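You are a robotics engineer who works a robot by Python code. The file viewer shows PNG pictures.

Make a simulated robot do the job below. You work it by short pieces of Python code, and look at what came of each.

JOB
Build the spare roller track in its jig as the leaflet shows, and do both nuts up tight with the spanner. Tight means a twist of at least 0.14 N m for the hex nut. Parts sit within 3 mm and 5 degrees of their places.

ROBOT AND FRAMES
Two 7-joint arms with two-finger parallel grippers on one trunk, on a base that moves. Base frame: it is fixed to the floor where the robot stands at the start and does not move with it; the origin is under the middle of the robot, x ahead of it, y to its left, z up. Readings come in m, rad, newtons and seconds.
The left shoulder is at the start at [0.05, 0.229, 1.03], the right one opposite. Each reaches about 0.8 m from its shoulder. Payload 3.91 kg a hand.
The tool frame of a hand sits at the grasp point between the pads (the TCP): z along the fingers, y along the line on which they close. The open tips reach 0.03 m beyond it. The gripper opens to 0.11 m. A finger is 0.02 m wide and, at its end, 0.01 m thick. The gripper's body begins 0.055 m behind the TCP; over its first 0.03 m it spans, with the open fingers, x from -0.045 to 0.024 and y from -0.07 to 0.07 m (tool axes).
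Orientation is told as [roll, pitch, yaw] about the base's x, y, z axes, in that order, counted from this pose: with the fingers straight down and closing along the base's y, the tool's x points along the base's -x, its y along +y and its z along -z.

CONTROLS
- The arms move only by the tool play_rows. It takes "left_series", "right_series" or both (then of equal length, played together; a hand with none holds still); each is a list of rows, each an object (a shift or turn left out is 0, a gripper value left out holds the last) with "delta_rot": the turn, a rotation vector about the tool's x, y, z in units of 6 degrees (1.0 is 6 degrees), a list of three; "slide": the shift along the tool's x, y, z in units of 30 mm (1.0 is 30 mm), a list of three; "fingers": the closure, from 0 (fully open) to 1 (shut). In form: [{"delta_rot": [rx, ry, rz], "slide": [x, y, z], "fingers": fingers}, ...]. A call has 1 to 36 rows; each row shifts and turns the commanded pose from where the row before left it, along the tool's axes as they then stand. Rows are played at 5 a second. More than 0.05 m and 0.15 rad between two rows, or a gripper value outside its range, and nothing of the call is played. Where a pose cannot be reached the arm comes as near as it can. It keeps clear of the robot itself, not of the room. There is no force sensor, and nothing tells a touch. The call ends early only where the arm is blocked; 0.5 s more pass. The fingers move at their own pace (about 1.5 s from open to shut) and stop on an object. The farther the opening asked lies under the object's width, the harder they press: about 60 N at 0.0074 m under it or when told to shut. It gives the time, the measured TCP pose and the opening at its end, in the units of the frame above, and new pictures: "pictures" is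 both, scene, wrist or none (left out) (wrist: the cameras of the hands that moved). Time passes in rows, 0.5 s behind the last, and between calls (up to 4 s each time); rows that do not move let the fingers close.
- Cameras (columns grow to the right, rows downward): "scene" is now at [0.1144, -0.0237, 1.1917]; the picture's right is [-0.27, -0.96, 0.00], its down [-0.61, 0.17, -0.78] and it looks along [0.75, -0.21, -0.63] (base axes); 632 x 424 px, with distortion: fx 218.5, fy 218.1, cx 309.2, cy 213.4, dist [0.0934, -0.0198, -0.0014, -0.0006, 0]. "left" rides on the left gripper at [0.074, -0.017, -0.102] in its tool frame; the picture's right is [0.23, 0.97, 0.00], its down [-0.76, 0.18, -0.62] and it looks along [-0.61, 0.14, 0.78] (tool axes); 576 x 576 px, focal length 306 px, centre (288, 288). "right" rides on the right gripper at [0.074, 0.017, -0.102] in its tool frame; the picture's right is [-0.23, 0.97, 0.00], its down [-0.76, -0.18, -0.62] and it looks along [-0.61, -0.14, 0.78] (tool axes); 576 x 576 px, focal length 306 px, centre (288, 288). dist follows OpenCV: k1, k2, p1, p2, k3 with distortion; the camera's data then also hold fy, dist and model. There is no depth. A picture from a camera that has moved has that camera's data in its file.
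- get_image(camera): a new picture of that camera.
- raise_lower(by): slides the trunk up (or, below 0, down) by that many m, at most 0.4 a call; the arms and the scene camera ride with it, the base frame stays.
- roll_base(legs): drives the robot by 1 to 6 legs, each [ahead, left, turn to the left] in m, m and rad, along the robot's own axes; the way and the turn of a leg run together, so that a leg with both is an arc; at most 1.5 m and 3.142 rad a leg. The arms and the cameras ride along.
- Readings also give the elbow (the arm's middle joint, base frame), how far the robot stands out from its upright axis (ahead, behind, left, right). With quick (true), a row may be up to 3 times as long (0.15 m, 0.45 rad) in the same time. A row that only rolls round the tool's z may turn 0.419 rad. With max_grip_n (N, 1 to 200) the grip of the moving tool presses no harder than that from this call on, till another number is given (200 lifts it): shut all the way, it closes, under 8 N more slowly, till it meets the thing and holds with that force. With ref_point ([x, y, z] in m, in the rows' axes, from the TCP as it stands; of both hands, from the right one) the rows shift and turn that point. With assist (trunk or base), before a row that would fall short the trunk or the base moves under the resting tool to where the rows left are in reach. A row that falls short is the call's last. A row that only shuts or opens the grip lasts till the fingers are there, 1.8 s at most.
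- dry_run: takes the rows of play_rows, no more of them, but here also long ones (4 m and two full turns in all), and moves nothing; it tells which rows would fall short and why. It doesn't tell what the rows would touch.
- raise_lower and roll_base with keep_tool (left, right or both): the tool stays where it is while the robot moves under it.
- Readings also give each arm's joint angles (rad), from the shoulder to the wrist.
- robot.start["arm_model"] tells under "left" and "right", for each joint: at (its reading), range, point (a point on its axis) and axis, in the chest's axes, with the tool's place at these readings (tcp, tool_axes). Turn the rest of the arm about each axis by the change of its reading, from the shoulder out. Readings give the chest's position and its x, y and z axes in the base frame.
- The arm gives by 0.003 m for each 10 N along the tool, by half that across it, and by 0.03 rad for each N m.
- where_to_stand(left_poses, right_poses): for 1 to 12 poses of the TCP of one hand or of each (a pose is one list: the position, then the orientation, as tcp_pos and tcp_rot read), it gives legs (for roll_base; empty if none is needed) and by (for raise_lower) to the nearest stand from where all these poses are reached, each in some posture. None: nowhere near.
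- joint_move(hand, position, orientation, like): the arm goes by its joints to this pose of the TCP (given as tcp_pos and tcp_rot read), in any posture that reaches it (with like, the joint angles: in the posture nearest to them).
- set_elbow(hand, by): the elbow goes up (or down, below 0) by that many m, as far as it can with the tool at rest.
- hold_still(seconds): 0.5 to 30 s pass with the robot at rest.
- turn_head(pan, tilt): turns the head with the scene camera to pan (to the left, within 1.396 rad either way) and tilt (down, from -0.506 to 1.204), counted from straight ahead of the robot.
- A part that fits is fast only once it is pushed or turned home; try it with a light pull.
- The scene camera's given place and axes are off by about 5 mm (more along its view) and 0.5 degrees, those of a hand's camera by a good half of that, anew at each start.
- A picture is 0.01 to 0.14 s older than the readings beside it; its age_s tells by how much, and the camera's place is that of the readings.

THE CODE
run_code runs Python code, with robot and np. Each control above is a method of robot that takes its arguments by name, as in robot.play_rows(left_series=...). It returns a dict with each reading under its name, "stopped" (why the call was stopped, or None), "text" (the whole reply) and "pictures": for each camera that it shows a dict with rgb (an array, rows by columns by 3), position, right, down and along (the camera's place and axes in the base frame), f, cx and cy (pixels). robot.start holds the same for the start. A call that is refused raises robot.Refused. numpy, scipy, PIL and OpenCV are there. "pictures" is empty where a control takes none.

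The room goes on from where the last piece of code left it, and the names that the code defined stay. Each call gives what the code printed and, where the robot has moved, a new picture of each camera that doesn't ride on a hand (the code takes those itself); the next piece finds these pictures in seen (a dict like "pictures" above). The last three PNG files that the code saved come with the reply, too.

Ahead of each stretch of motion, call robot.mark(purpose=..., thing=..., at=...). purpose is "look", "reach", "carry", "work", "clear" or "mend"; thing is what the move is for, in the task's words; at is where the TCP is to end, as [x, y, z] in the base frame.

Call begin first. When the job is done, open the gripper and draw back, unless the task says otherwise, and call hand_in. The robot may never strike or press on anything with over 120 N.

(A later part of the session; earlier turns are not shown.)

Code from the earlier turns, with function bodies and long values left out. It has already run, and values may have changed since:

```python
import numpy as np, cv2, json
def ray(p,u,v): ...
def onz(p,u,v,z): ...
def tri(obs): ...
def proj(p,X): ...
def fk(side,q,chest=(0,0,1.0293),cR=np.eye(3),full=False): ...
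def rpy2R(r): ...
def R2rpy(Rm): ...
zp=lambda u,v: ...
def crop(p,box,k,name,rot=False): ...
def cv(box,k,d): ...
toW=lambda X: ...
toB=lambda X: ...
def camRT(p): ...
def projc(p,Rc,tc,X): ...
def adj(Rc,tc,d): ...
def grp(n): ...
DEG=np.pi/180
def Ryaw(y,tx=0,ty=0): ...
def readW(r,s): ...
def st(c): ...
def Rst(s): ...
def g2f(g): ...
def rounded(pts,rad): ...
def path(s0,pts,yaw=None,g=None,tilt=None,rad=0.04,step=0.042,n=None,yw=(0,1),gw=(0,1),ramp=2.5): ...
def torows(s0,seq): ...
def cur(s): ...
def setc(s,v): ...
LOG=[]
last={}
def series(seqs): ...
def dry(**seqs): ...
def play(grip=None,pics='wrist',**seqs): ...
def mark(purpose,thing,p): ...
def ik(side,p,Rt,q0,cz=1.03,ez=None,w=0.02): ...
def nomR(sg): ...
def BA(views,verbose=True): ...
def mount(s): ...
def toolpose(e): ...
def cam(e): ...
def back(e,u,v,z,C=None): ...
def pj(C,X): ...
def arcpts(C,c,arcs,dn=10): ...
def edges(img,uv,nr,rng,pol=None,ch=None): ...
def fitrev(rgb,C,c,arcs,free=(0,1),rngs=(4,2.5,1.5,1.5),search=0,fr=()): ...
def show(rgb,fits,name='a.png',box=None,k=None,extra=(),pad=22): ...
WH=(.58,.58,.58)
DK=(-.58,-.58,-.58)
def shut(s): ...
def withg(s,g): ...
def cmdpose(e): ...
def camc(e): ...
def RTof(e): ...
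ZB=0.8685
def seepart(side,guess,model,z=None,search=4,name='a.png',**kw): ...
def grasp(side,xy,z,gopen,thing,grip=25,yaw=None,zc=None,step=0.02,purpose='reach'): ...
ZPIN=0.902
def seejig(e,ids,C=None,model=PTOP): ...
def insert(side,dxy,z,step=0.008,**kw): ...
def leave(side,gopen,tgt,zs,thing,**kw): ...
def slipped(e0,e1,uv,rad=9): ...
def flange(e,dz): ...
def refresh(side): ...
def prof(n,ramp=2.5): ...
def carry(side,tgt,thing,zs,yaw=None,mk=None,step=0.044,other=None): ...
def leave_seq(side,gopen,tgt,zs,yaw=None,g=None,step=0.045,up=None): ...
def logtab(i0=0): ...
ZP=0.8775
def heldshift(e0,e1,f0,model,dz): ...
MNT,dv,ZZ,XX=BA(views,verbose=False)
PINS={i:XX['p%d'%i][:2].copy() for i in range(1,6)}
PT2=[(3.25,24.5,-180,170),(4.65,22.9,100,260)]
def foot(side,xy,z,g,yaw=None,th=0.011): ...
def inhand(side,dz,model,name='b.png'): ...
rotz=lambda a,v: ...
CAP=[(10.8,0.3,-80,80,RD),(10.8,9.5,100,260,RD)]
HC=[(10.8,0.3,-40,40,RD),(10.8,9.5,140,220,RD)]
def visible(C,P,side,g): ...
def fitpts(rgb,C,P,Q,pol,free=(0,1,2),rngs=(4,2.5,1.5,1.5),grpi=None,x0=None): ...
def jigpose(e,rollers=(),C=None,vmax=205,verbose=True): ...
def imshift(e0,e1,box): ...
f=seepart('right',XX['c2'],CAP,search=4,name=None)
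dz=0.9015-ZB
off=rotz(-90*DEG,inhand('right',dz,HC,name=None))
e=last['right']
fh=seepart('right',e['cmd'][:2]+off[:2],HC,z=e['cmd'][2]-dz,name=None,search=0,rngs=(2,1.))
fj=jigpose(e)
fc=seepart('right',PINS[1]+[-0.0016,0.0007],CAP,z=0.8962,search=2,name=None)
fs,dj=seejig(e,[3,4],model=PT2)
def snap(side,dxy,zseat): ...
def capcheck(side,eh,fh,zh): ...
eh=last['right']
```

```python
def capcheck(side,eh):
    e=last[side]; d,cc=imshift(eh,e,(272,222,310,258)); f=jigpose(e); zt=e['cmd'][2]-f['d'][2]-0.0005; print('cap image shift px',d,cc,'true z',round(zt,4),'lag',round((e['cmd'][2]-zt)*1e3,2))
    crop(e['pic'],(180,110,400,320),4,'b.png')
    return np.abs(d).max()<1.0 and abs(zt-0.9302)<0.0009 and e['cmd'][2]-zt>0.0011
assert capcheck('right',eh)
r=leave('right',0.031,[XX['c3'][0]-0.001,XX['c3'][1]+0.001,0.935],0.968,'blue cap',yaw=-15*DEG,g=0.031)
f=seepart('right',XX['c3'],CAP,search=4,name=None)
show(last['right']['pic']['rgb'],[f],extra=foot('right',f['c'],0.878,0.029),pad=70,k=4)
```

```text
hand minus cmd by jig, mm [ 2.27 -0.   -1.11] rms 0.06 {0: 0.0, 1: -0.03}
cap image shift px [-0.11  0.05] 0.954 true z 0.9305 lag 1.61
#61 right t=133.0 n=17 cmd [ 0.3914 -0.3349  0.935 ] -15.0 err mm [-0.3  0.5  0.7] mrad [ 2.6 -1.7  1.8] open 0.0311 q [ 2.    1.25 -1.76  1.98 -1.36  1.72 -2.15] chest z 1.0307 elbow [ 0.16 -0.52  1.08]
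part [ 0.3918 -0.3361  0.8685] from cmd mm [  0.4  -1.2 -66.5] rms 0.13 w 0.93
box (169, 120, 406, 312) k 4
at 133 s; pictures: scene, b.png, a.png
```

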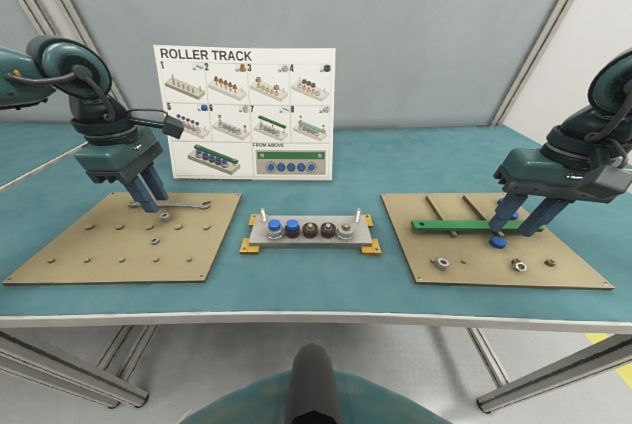

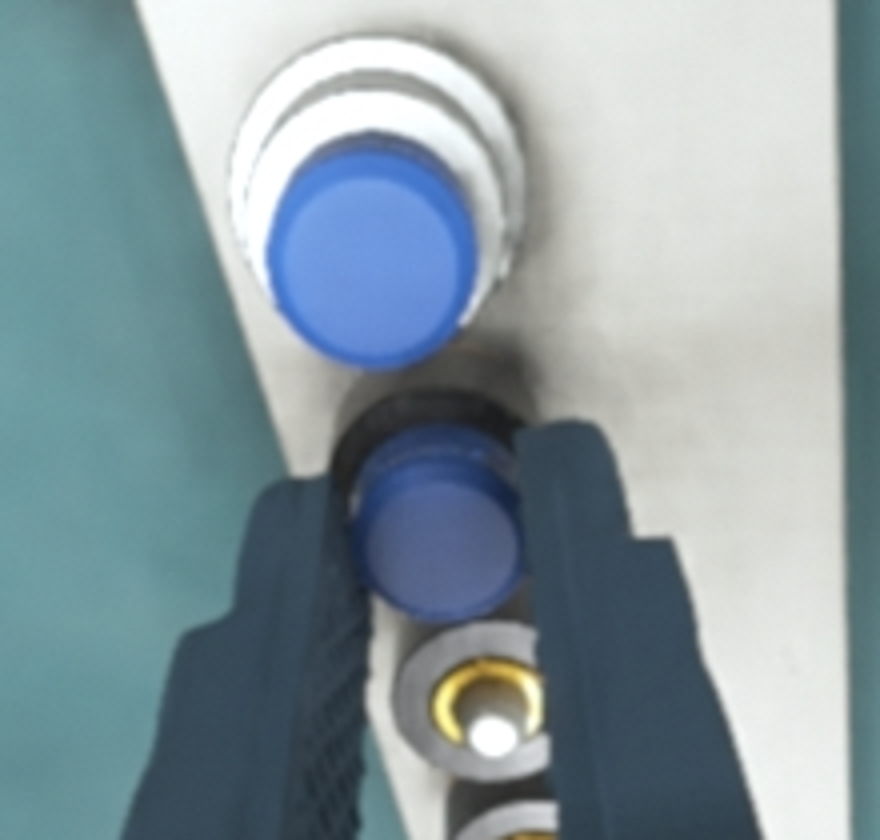

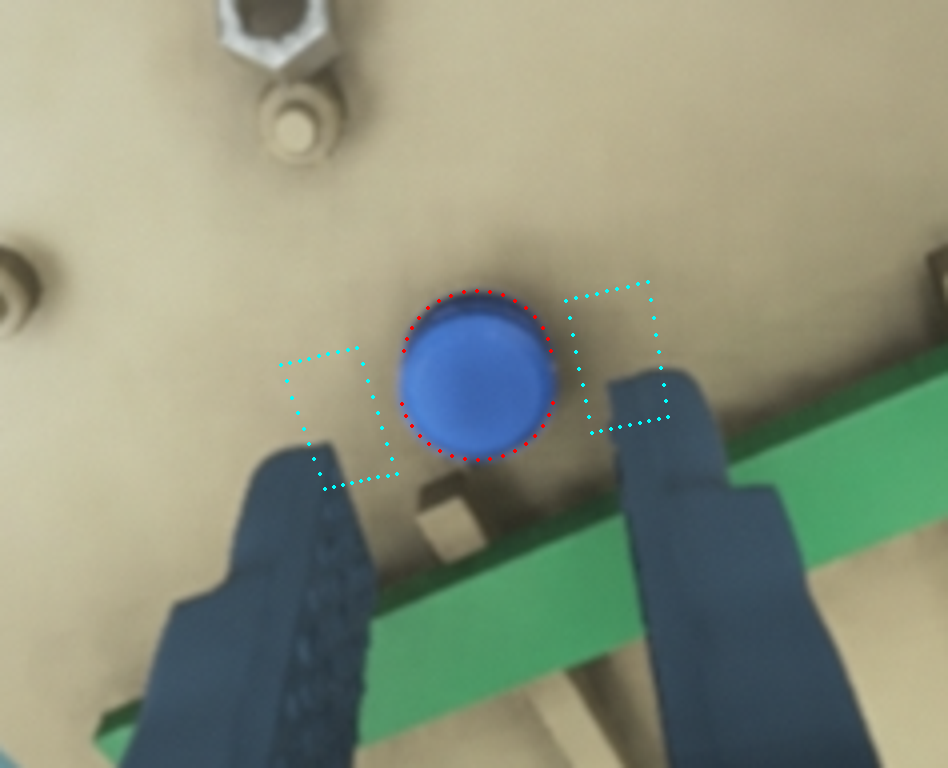

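```python
def capcarry(i,f,gopen=0.029,yaw=None):
    global dz,e,fh,eh
    r=grasp('right',f['c'][:2],0.9015,gopen,'blue cap',grip=50,yaw=yaw)
    assert 0.018<last['right']['open']<0.023
    dz=0.9015-ZB
    off=rotz(-90*DEG,inhand('right',dz,HC,name='b.png'))
    r=carry('right',[PINS[i][0]-0.0016-off[0],PINS[i][1]+0.0003-off[1],ZPIN+0.005+dz],'blue cap',0.962,yaw=-90*DEG)
    eh=e=last['right']; fh=seepart('right',e['cmd'][:2]+off[:2],HC,z=e['cmd'][2]-dz,name=None,search=0,rngs=(2,1.))
    fj=jigpose(e)
    fc=seepart('right',PINS[i-1]+[-0.0016,0.0003],CAP,z=0.8962,search=2,name=None)
    fs,dj=seejig(e,[i+1] if i<5 else [],model=PT2)
    show(e['pic']['rgb'],[fh,fc,fj]+fs,pad=30,k=3)
    print('correction by cap',(PINS[i]+fc['c'][:2]-PINS[i-1]-fh['c'][:2])*1e3,'by pins',None if dj is None else (PINS[i]+dj-fh['c'][:2])*1e3,'x by edges',(PINS[i][0]+fj['d'][0]-fh['c'][0])*1e3,'held vs grasp',(fh['c']-e['cmd'][:3]-off)*1e3)
capcarry(3,f)
```

```text
#62 right t=134.4 n=3 cmd [ 0.3918 -0.3361  0.9015] -15.0 err mm [0.7 1.  1.4] mrad [1.2 0.7 1.8] open 0.0206 q [ 1.93  1.27 -1.78  2.   -1.42  1.65 -2.16] chest z 1.0307 elbow [ 0.15 -0.52  1.07]
in hand [-0.0007  0.0005 -0.033 ] w 0.72
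box (253, 194, 327, 287) k 5
#63 right t=137.9 n=16 cmd [ 0.4089 -0.0008  0.94  ] -90.0 err mm [ 0.6  1.2 -0.3] mrad [2.  0.  1.8] open 0.0204 q [ 2.03  0.25 -1.79  1.68 -1.13  1.44 -0.23] chest z 1.0302 elbow [ 0.32 -0.29  1.16]
part [0.4092 0.0002 0.907 ] from cmd mm [  0.2   1.  -33. ] rms 0.08 w 0.67
hand minus cmd by jig, mm [ 1.78 -0.    0.48] rms 0.11 {0: 0.03, 1: -0.05}
part [0.4101 0.0328 0.8962] from cmd mm [  1.2  33.6 -43.8] rms 0.14 w 0.81
 pin 4 [-1.22 -0.17] 0.23
box (169, -14, 417, 317) k 3
correction by cap [ 0.2899 -0.7865] by pins [ 0.4617 -0.7166] x by edges -0.10230810584094252 held vs grasp [-0.0778  0.2417  0.    ]
at 138 s; pictures: scene, b.png, a.png
```

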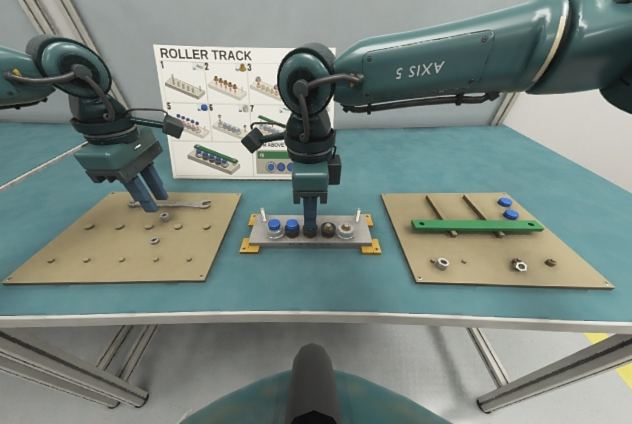

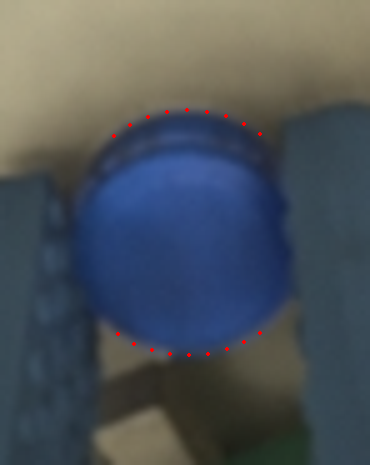

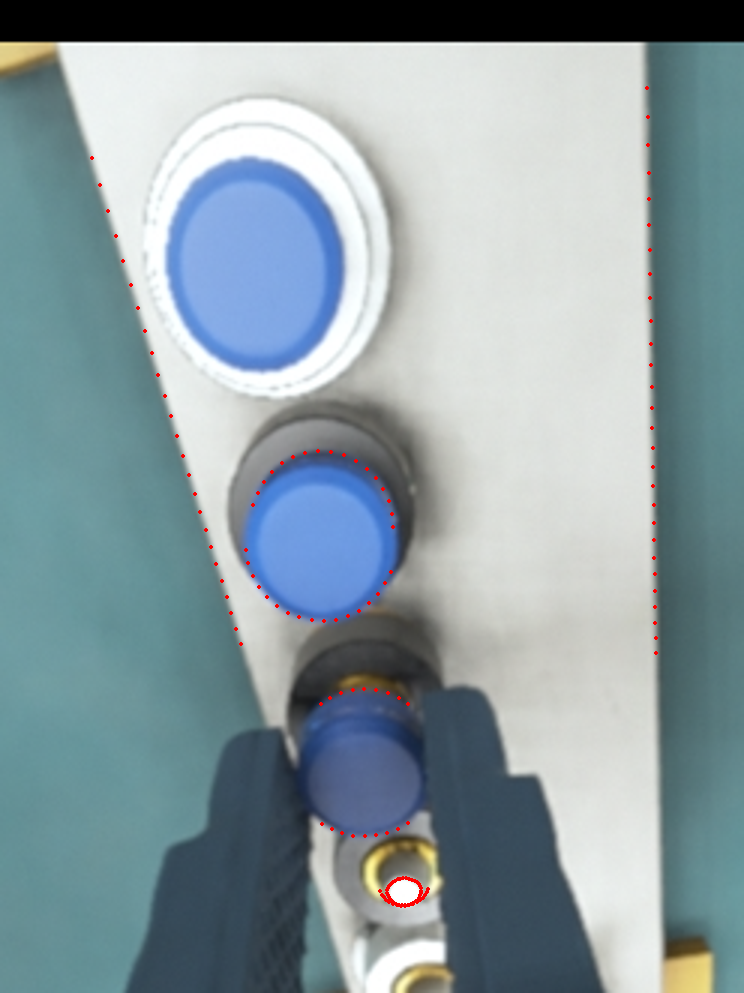

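```python
r=snap('right',[0.0002,-0.0006],0.9297)
assert capcheck('right',eh)
r=leave('right',0.031,[XX['c4'][0]-0.001,XX['c4'][1],0.935],0.968,'blue cap',yaw=-35*DEG,g=0.031)
f=seepart('right',XX['c4'],CAP,search=4,name=None)
show(last['right']['pic']['rgb'],[f],extra=foot('right',f['c'],0.878,0.029),pad=70,k=4)
```

```text
#64 right t=140.4 n=12 cmd [ 0.4091 -0.0014  0.9321] -90.0 err mm [ 1.   1.3 -1. ] mrad [ 5.   1.  -0.2] open 0.0204 q [ 2.01  0.26 -1.8   1.69 -1.15  1.42 -0.22] chest z 1.0295 elbow [ 0.33 -0.29  1.15]
hand minus cmd by jig, mm [ 2.26 -0.   -0.69] rms 0.07 {0: 0.0, 1: -0.04}
cap image shift px [0.31 0.22] 0.917 true z 0.9309 lag 1.19
#65 right t=144.0 n=15 cmd [ 0.4655 -0.4067  0.935 ] -35.0 err mm [ 0.4 -0.4  2.3] mrad [-1.9  2.5 -2.1] open 0.0303 q [ 1.97  1.15 -1.81  1.56 -1.41  1.7  -2.13] chest z 1.0327 elbow [ 0.19 -0.5   1.08]
part [ 0.4655 -0.4062  0.8685] from cmd mm [ -0.    0.4 -66.5] rms 0.15 w 0.96
box (171, 118, 409, 310) k 4
at 144 s; pictures: scene, b.png, a.png
```

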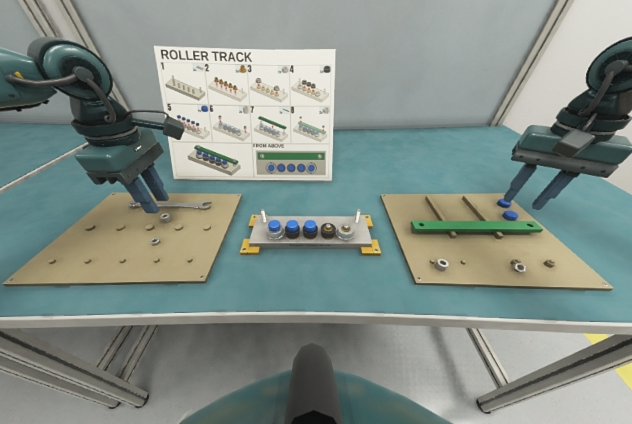

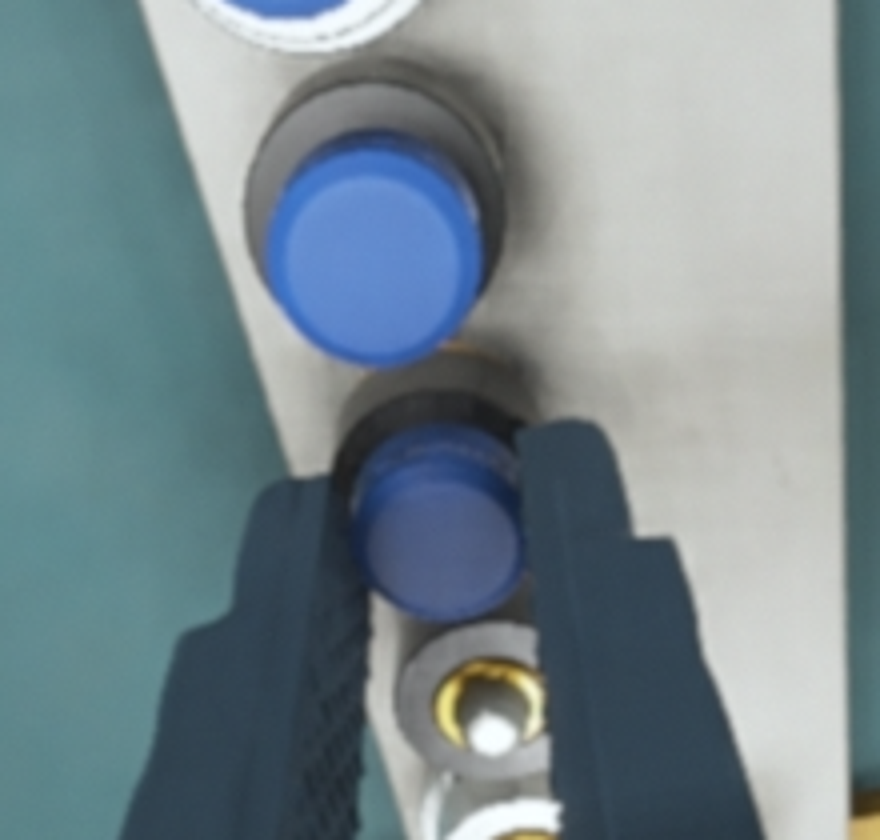

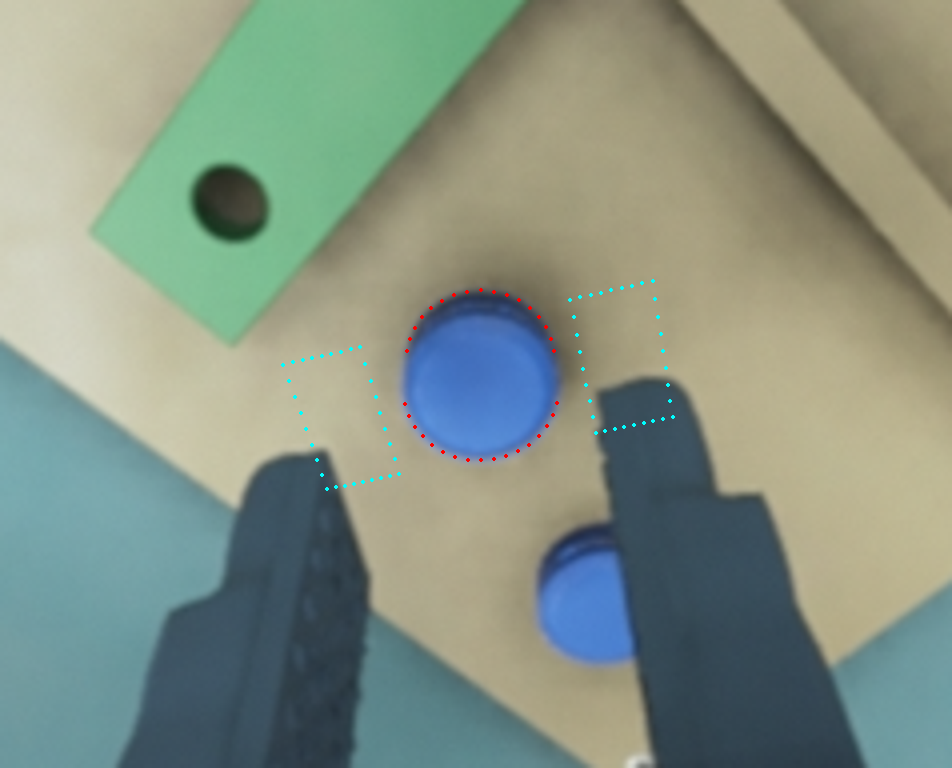

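```python
capcarry(4,f)
```

```text
#66 right t=145.4 n=3 cmd [ 0.4655 -0.4062  0.9015] -35.0 err mm [1.  1.  0.9] mrad [-3.   0.9 -2.1] open 0.0206 q [ 1.9   1.17 -1.83  1.59 -1.44  1.62 -2.12] chest z 1.0327 elbow [ 0.18 -0.51  1.07]
in hand [ 0.0001  0.0001 -0.033 ] w 0.85
box (254, 195, 327, 288) k 5
#67 right t=148.6 n=14 cmd [ 0.4086 -0.0335  0.94  ] -90.0 err mm [ 0.6  0.6 -0.1] mrad [-5.  -1.  -0.2] open 0.0206 q [ 2.03  0.35 -1.79  1.75 -1.16  1.45 -0.25] chest z 1.0315 elbow [ 0.32 -0.32  1.16]
part [ 0.4087 -0.0333  0.907 ] from cmd mm [  0.    0.2 -33. ] rms 0.09 w 0.78
hand minus cmd by jig, mm [ 2.04 -0.    0.08] rms 0.08 {0: 0.0, 1: -0.03}
part [ 0.4091 -0.0007  0.8962] from cmd mm [  0.5  32.8 -43.8] rms 0.17 w 0.74
 pin 5 [-1.78 -0.25] 0.16
box (158, -19, 416, 318) k 3
correction by cap [-0.074  -0.9192] by pins [-0.1155 -0.7818] x by edges -0.3730877332011606 held vs grasp [-0.0625  0.2335  0.    ]
at 149 s; pictures: scene, b.png, a.png
```

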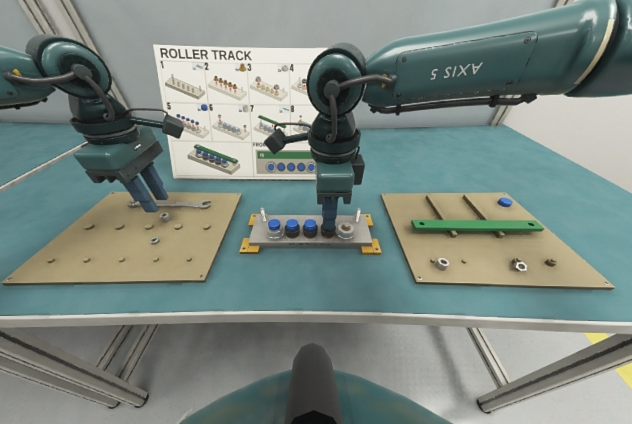

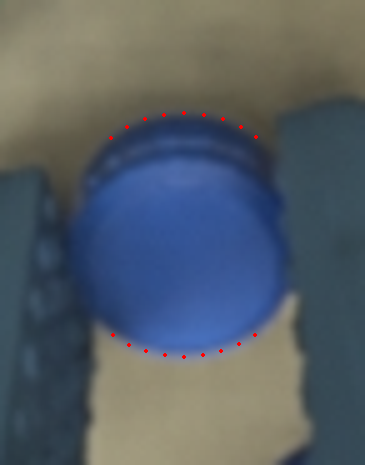

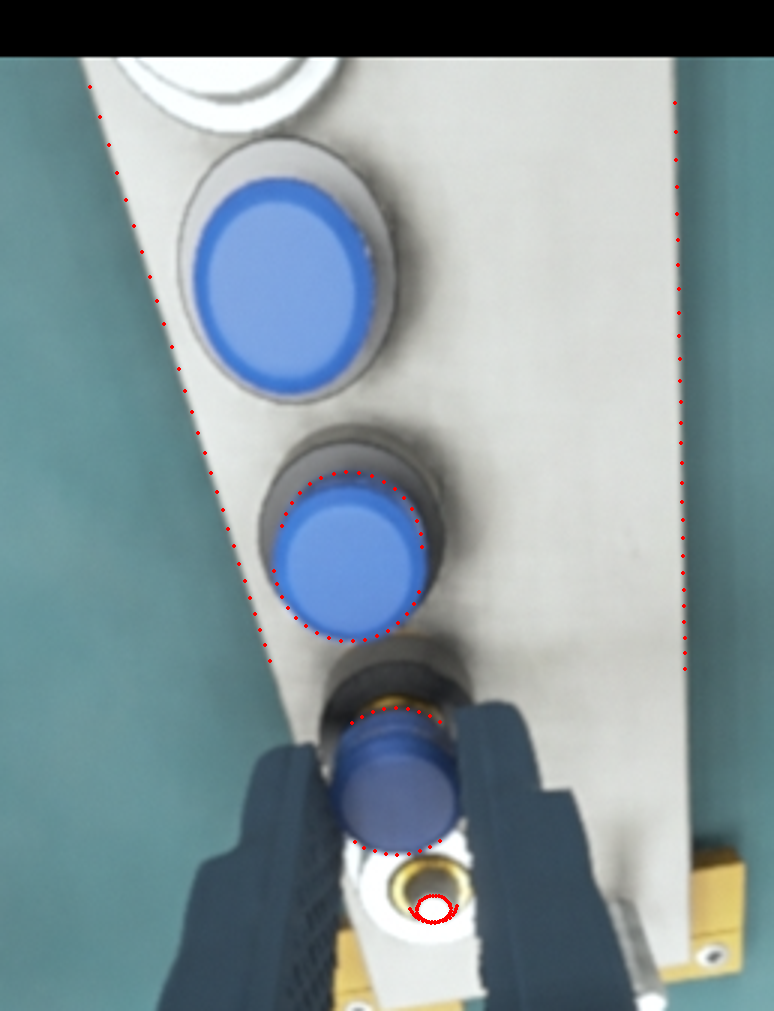

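```python
r=snap('right',[-0.0001,-0.0007],0.930)
assert capcheck('right',eh)
r=leave('right',0.031,[XX['c5'][0]-0.001,XX['c5'][1],0.935],0.968,'blue cap')
f=seepart('right',XX['c5'],CAP,search=4,name=None)
show(last['right']['pic']['rgb'],[f],extra=foot('right',f['c'],0.872,0.029),pad=70,k=4)
```

```text
#68 right t=151.2 n=12 cmd [ 0.4085 -0.0342  0.9324] -90.0 err mm [ 1.4  0.8 -1.8] mrad [-0.  -2.  -0.2] open 0.0206 q [ 2.03  0.35 -1.81  1.76 -1.16  1.42 -0.24] chest z 1.029 elbow [ 0.32 -0.32  1.16]
hand minus cmd by jig, mm [ 2.18 -0.   -1.37] rms 0.05 {0: -0.01, 1: -0.01}
cap image shift px [0.11 0.22] 0.932 true z 0.9305 lag 1.87
#69 right t=154.7 n=15 cmd [ 0.5055 -0.4212  0.935 ] -90.0 err mm [-0.3  0.4  0.8] mrad [-0.  -2.  -0.2] open 0.0306 q [ 1.99  1.03 -1.9   1.34 -1.37  1.65 -1.29] chest z 1.031 elbow [ 0.21 -0.49  1.09]
part [ 0.5056 -0.4209  0.8685] from cmd mm [  0.1   0.3 -66.5] rms 0.11 w 0.96
box (172, 114, 406, 305) k 4
at 155 s; pictures: scene, b.png, a.png
```

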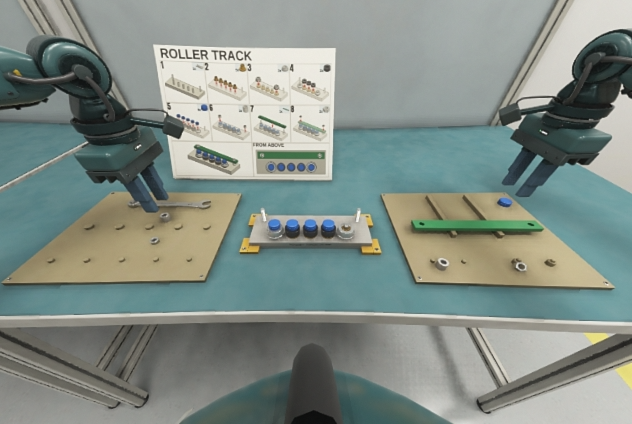

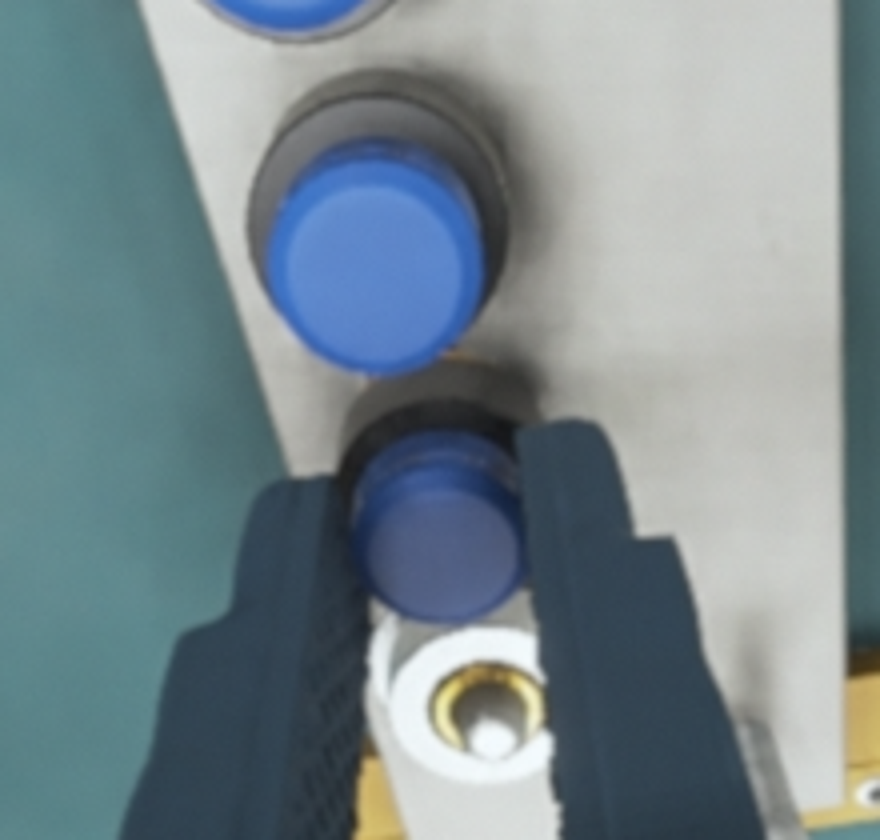

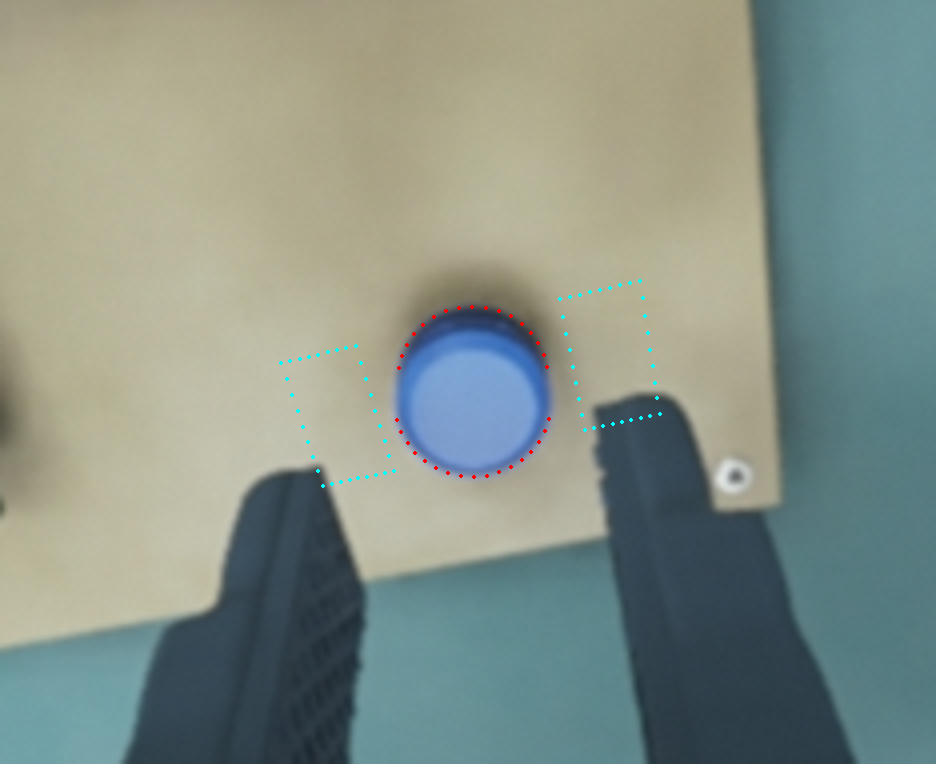

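```python
capcarry(5,f)
```

```text
#70 right t=156.1 n=3 cmd [ 0.5056 -0.4209  0.9015] -90.0 err mm [1.3 1.3 1. ] mrad [-1.  -4.  -0.2] open 0.0204 q [ 1.96  1.04 -1.95  1.37 -1.38  1.57 -1.28] chest z 1.031 elbow [ 0.21 -0.49  1.09]
in hand [ 0.0003  0.0001 -0.033 ] w 0.93
box (253, 195, 327, 288) k 5
#71 right t=159.2 n=14 cmd [ 0.408  -0.0672  0.94  ] -90.0 err mm [0.8 1.9 0.2] mrad [-1.  -4.  -0.2] open 0.0204 q [ 2.04  0.46 -1.8   1.82 -1.17  1.46 -0.28] chest z 1.0308 elbow [ 0.31 -0.35  1.16]
part [ 0.4082 -0.0667  0.907 ] from cmd mm [  0.2   0.4 -33. ] rms 0.17 w 0.84
hand minus cmd by jig, mm [ 1.69 -0.   -0.03] rms 0.05 {0: -0.01, 1: -0.02}
part [ 0.4088 -0.0353  0.8962] from cmd mm [  0.8  31.8 -43.8] rms 0.19 w 0.74
box (158, -21, 416, 295) k 3
correction by cap [ 0.1726 -2.142 ] by pins None x by edges -0.012274751422403085 held vs grasp [-0.0805  0.3391  0.    ]
at 159 s; pictures: scene, b.png, a.png
```

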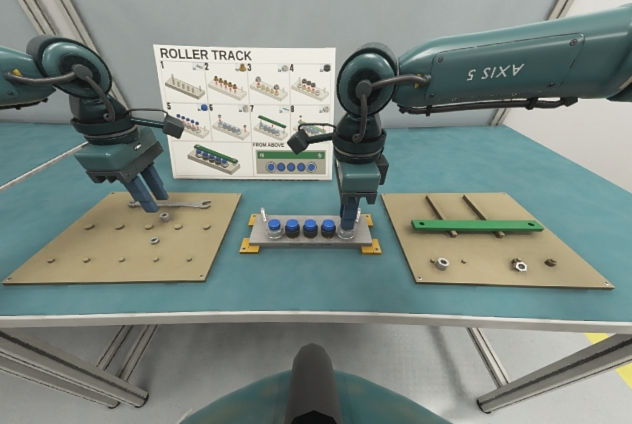

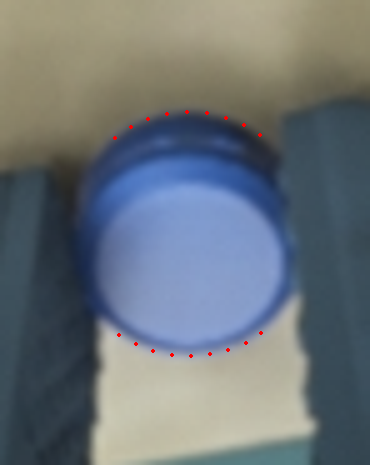

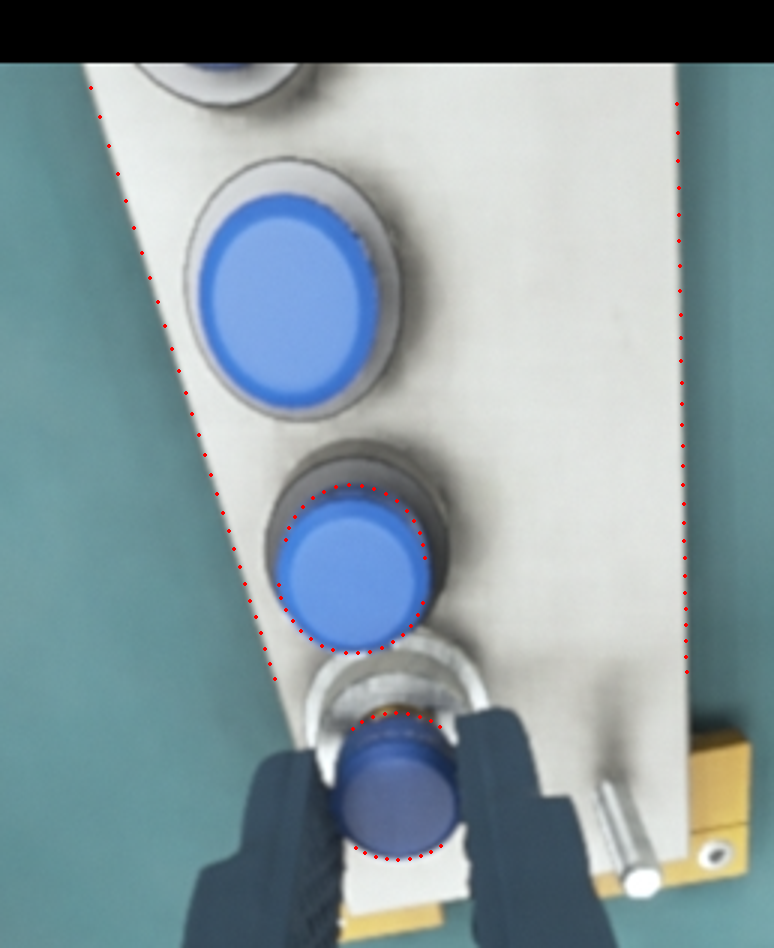

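```python
r=snap('right',[0.0001,-0.0018],0.930)
assert capcheck('right',eh)
r=leave('right',0.031,[XX['s2'][0]-0.001,XX['s2'][1],0.938],0.968,'spacer',g=0.026)
SP=[(7.6,0.2,-70,70),(7.6,13.5,100,260),(4.4,13.5,-180,170,WH),(7.6,13.5,-70,70,DK)]
f=seepart('right',XX['s2'],SP,search=4,name=None,fr=[((0,1,3),0),(2,0),((1,2,3),1)]); print([np.round(a[:2],2) for a in f['arcs']])
show(last['right']['pic']['rgb'],[f],extra=foot('right',f['c'],0.873,0.024),pad=40,k=6)
e=refresh('left')
f2=seepart('left',XX['s1'],SP,search=4,name=None,fr=[((0,1,3),0),(2,0),((1,2,3),1)]); print([np.round(a[:2],2) for a in f2['arcs']])
show(last['left']['pic']['rgb'],[f2],'c.png',extra=foot('left',f2['c'],0.873,0.024),pad=20,k=8)
```

```text
#72 right t=161.7 n=12 cmd [ 0.4081 -0.069   0.9324] -90.0 err mm [ 1.8  2.3 -0.7] mrad [ 1.  -1.   2.8] open 0.0204 q [ 2.04  0.46 -1.82  1.83 -1.18  1.44 -0.28] chest z 1.0301 elbow [ 0.31 -0.35  1.15]
hand minus cmd by jig, mm [ 2.05 -0.   -0.65] rms 0.06 {0: -0.0, 1: -0.02}
cap image shift px [ 0.44 -0.28] 0.686 true z 0.9313 lag 1.15
Traceback (most recent call last):
  File "code72", line 3, in <module>
    assert capcheck('right',eh)
           ~~~~~~~~^^^^^^^^^^^^
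AssertionError
at 162 s; pictures: scene, b.png
```

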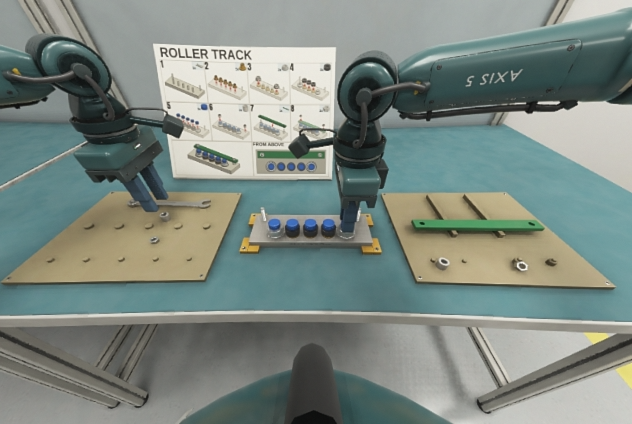

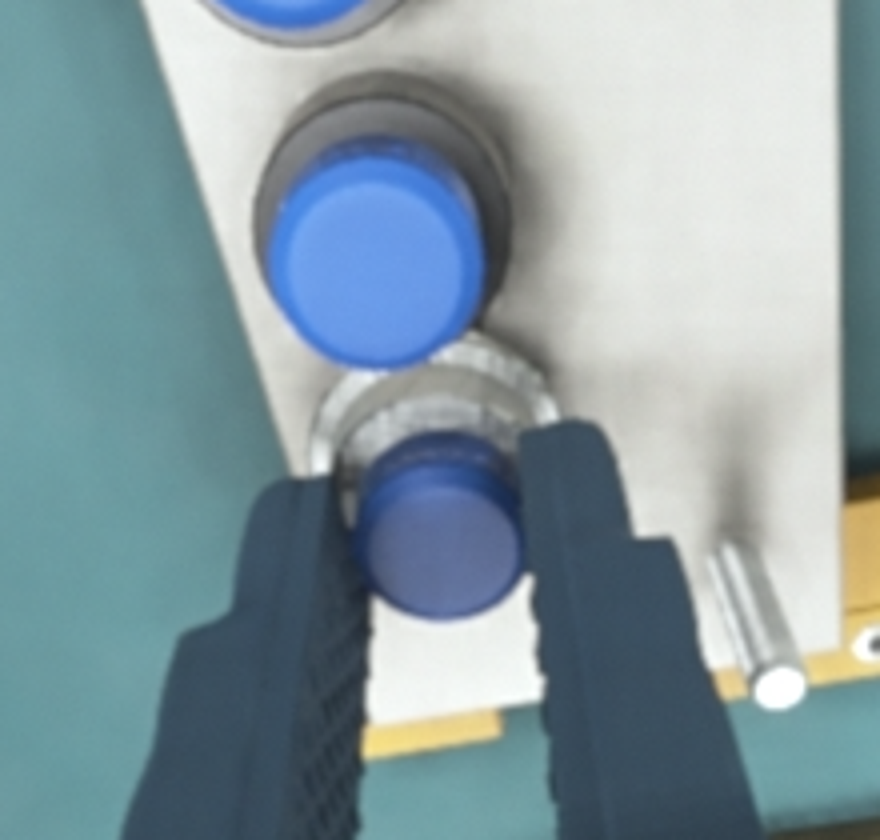

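```python
ea=last['right']
r=play(right=path(cur('right'),[[*cur('right')[:2],0.9339]],step=0.001,ramp=1))
print(capcheck('right',eh)); e=last['right']
for bx in ((245,140,305,205),(355,240,395,295),(272,222,310,258)): print(bx,imshift(ea,e,bx))
```

```text
#73 right t=162.3 n=2 cmd [ 0.4081 -0.069   0.9339] -90.0 err mm [ 1.9  2.1 -2.2] mrad [ 0.  -1.   2.8] open 0.0204 q [ 2.04  0.46 -1.82  1.83 -1.18  1.44 -0.28] chest z 1.0302 elbow [ 0.31 -0.35  1.16]
hand minus cmd by jig, mm [ 2.05 -0.   -2.11] rms 0.07 {0: -0.01, 1: -0.03}
cap image shift px [ 0.49 -0.19] 0.694 true z 0.9313 lag 2.61
False
(245, 140, 305, 205) (array([0.03, 0.09], dtype=float32), 0.998)
(355, 240, 395, 295) (array([-0.02, -0.05], dtype=float32), 0.996)
(272, 222, 310, 258) (array([0.04, 0.01], dtype=float32), 0.998)
at 162 s; pictures: scene, b.png
```

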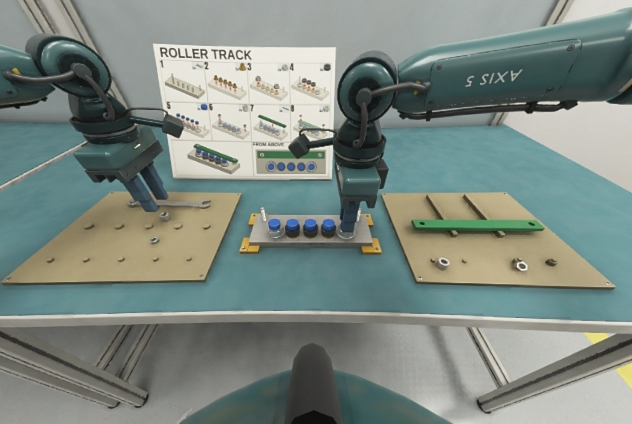

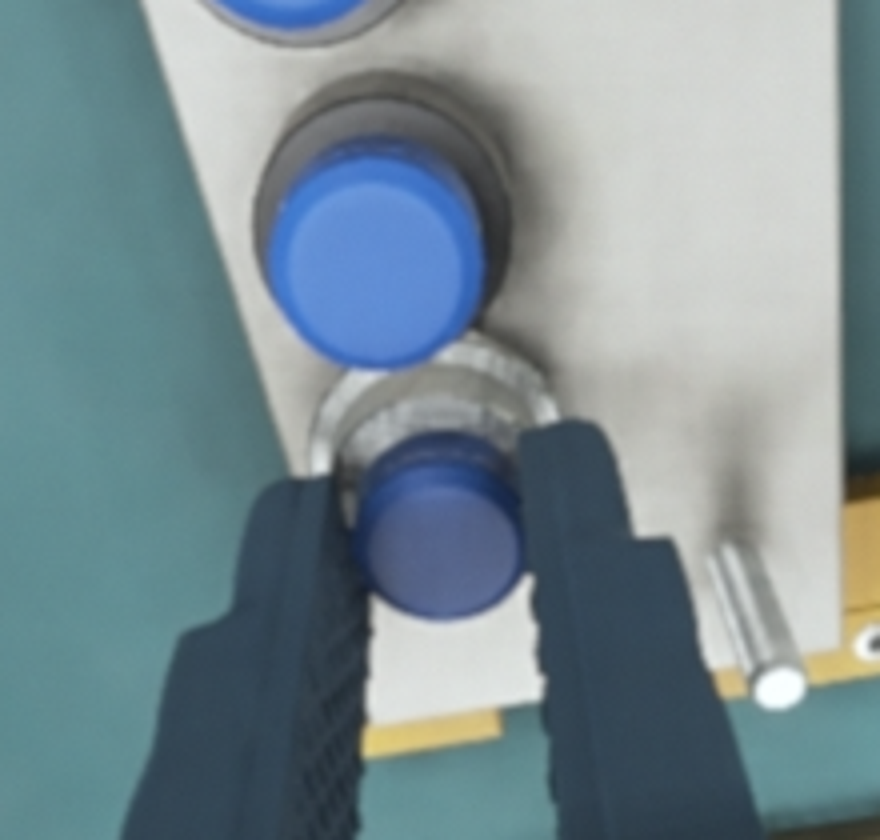

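```python
r=leave('right',0.031,[XX['s2'][0]-0.001,XX['s2'][1]-0.001,0.938],0.968,'spacer',g=0.026)
SP=[(7.6,0.2,-70,70),(7.6,13.5,100,260),(4.4,13.5,-180,170,WH),(7.6,13.5,-70,70,DK)]
f=seepart('right',XX['s2'],SP,search=4,name=None,fr=[((0,1,3),0),(2,0),((1,2,3),1)]); print([np.round(a[:2],2) for a in f['arcs']])
show(last['right']['pic']['rgb'],[f],extra=foot('right',f['c'],0.873,0.024),pad=40,k=6)
e=refresh('left')
f2=seepart('left',XX['s1'],SP,search=4,name=None,fr=[((0,1,3),0),(2,0),((1,2,3),1)]); print([np.round(a[:2],2) for a in f2['arcs']])
show(last['left']['pic']['rgb'],[f2],'c.png',extra=foot('left',f2['c'],0.873,0.024),pad=20,k=8)
```

```text
#74 right t=164.7 n=9 cmd [ 0.3417 -0.2188  0.938 ] -90.0 err mm [0.3 0.8 0.6] mrad [4.  1.  1.8] open 0.0256 q [ 2.14  1.03 -1.85  2.22 -1.21  1.57 -0.43] chest z 1.0299 elbow [ 0.2  -0.48  1.12]
part [ 0.3426 -0.2171  0.8685] from cmd mm [  1.    1.7 -69.5] rms 0.09 w 0.94
[array([7.75, 0.2 ]), array([ 7.75, 13.53]), array([ 4.33, 13.53]), array([ 7.75, 13.53])]
box (207, 141, 373, 270) k 6
#75 left rest err mm [-1.6 -0.1 -0.8] [-5.1 -1.7  1.2] age 0.024 0.037
part [0.4658 0.2972 0.8685] from cmd mm [ -0.4  -0.4 -69.5] rms 0.15 w 0.94
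[array([7.84, 0.2 ]), array([ 7.84, 13.44]), array([ 4.56, 13.44]), array([ 7.84, 13.44])]
box (232, 165, 357, 253) k 8
at 165 s; pictures: scene, a.png, c.png
```

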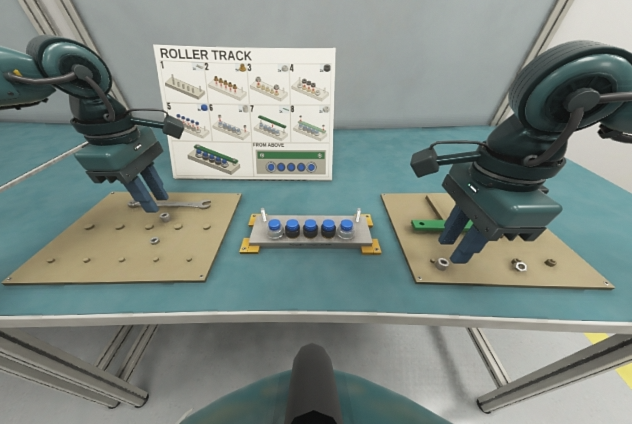

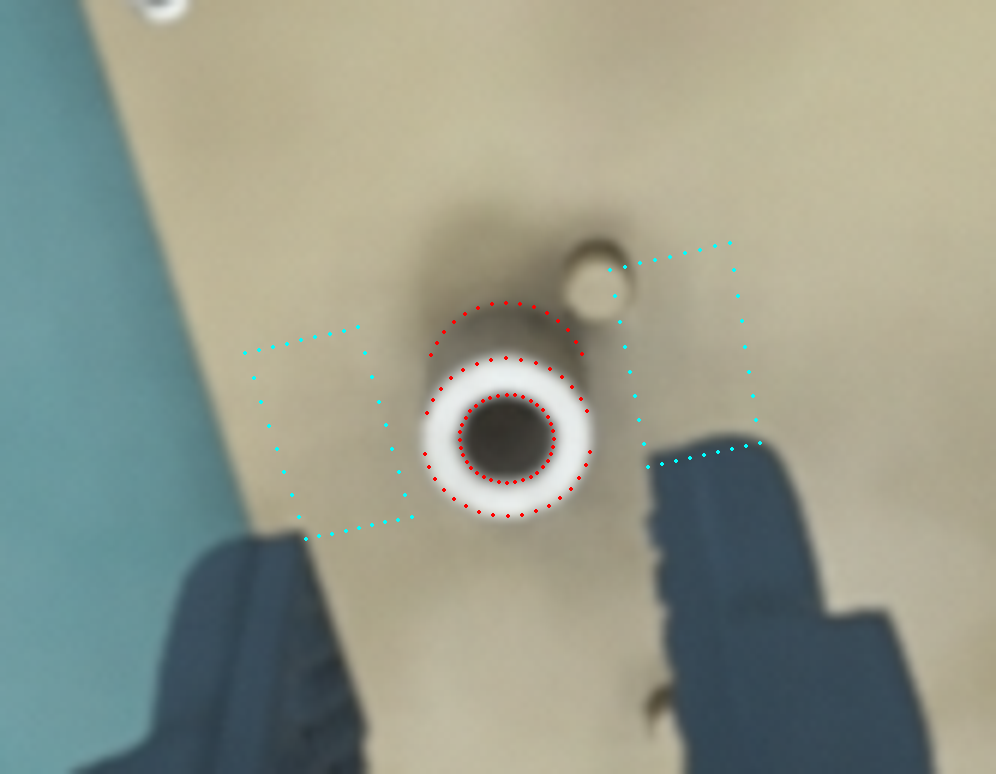

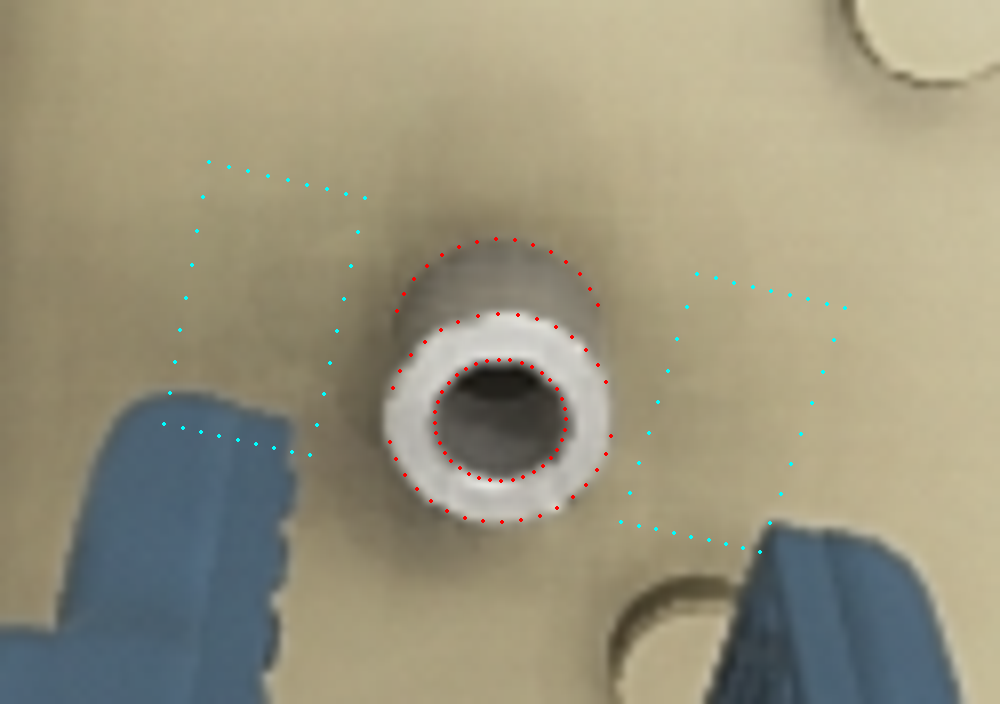

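```python
SP=[(7.8,0.2,-70,70),(7.8,13.5,100,260),(4.5,13.5,-180,170,WH),(7.8,13.5,-70,70,DK)]
HS=[(7.8,13.5,140,220),(4.5,13.5,-180,170),(7.8,13.5,-45,45),(7.8,0.2,-40,40)]
STUD={1:XX['t1'][:2].copy(),2:XX['t2'][:2].copy()}; ZST=0.9082
r=grasp('left',f2['c'][:2],0.9035,0.024,'spacer',grip=25)
assert 0.0135<last['left']['open']<0.017
dz=0.9035-ZB
off=rotz(90*DEG,inhand('left',dz,HS))
r=carry('left',[STUD[1][0]+0.001-off[0],STUD[1][1]-off[1],ZST+0.005+dz],'spacer',0.968)
eh=e=last['left']; fh=seepart('left',e['cmd'][:2]+off[:2],HS,z=e['cmd'][2]-dz,name=None,search=0,rngs=(1.5,1.))
fj=jigpose(e)
fcs=[seepart('left',PINS[i]+[0.001,0],CAP,z=0.8962,search=2,name=None) for i in (1,2)]
dj=np.mean([fc['c'][:2]-PINS[i] for i,fc in zip((1,2),fcs)],0)
ST=[(3.9,0,-80,80),(3.9,8,80,90,(0,0,0)),(3.9,8,-90,-80)]
stp=pj(camc(e),arcpts(camc(e),np.array([*(STUD[1]+dj),ZP]),[(3.9,0,-90,90)]+[(3.9,z,a,a) for z in range(0,30,3) for a in (-90,90)])[0])
show(e['pic']['rgb'],[fh]+fcs,pad=30,k=5,extra=[stp])
print('correction by caps',(STUD[1]+dj-fh['c'][:2])*1e3,'x by edges',(STUD[1][0]+fj['d'][0]-fh['c'][0])*1e3,'held vs grasp',(fh['c']-e['cmd'][:3]-off)*1e3)
```

```text
#76 left t=166.5 n=3 cmd [0.4658 0.2972 0.9035] 90.0 err mm [-0.3 -0.6  0.4] mrad [-3.   2.   2.2] open 0.0147 q [ 2.05  0.97 -2.01  1.74 -1.31  1.49 -0.87] chest z 1.0299 elbow [0.22 0.47 1.11]
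in hand [ 0.0001 -0.0007 -0.035 ] w 0.88
box (260, 199, 328, 285) k 5
#77 left t=169.0 n=11 cmd [0.4518 0.0939 0.9482] 90.0 err mm [-1.5  0.2  0.1] mrad [-1.  -0.   1.2] open 0.0147 q [ 2.08  0.47 -1.89  1.69 -1.13  1.46 -0.46] chest z 1.0299 elbow [0.3  0.35 1.16]
part [0.4519 0.0933 0.9132] from cmd mm [  0.1  -0.7 -35. ] rms 0.2 w 0.87
hand minus cmd by jig, mm [-1.35 -0.    0.02] rms 0.13 {0: -0.0, 1: -0.03}
part [0.4135 0.0671 0.8962] from cmd mm [-38.4 -26.8 -52. ] rms 0.14 w 0.93
part [0.4128 0.0335 0.8962] from cmd mm [-39.  -60.5 -52. ] rms 0.2 w 0.76
box (252, 59, 475, 293) k 5
correction by caps [0.2744 0.4742] x by edges 0.39008254061967396 held vs grasp [-0.0401  0.0306  0.    ]
at 169 s; pictures: scene, b.png, a.png
```

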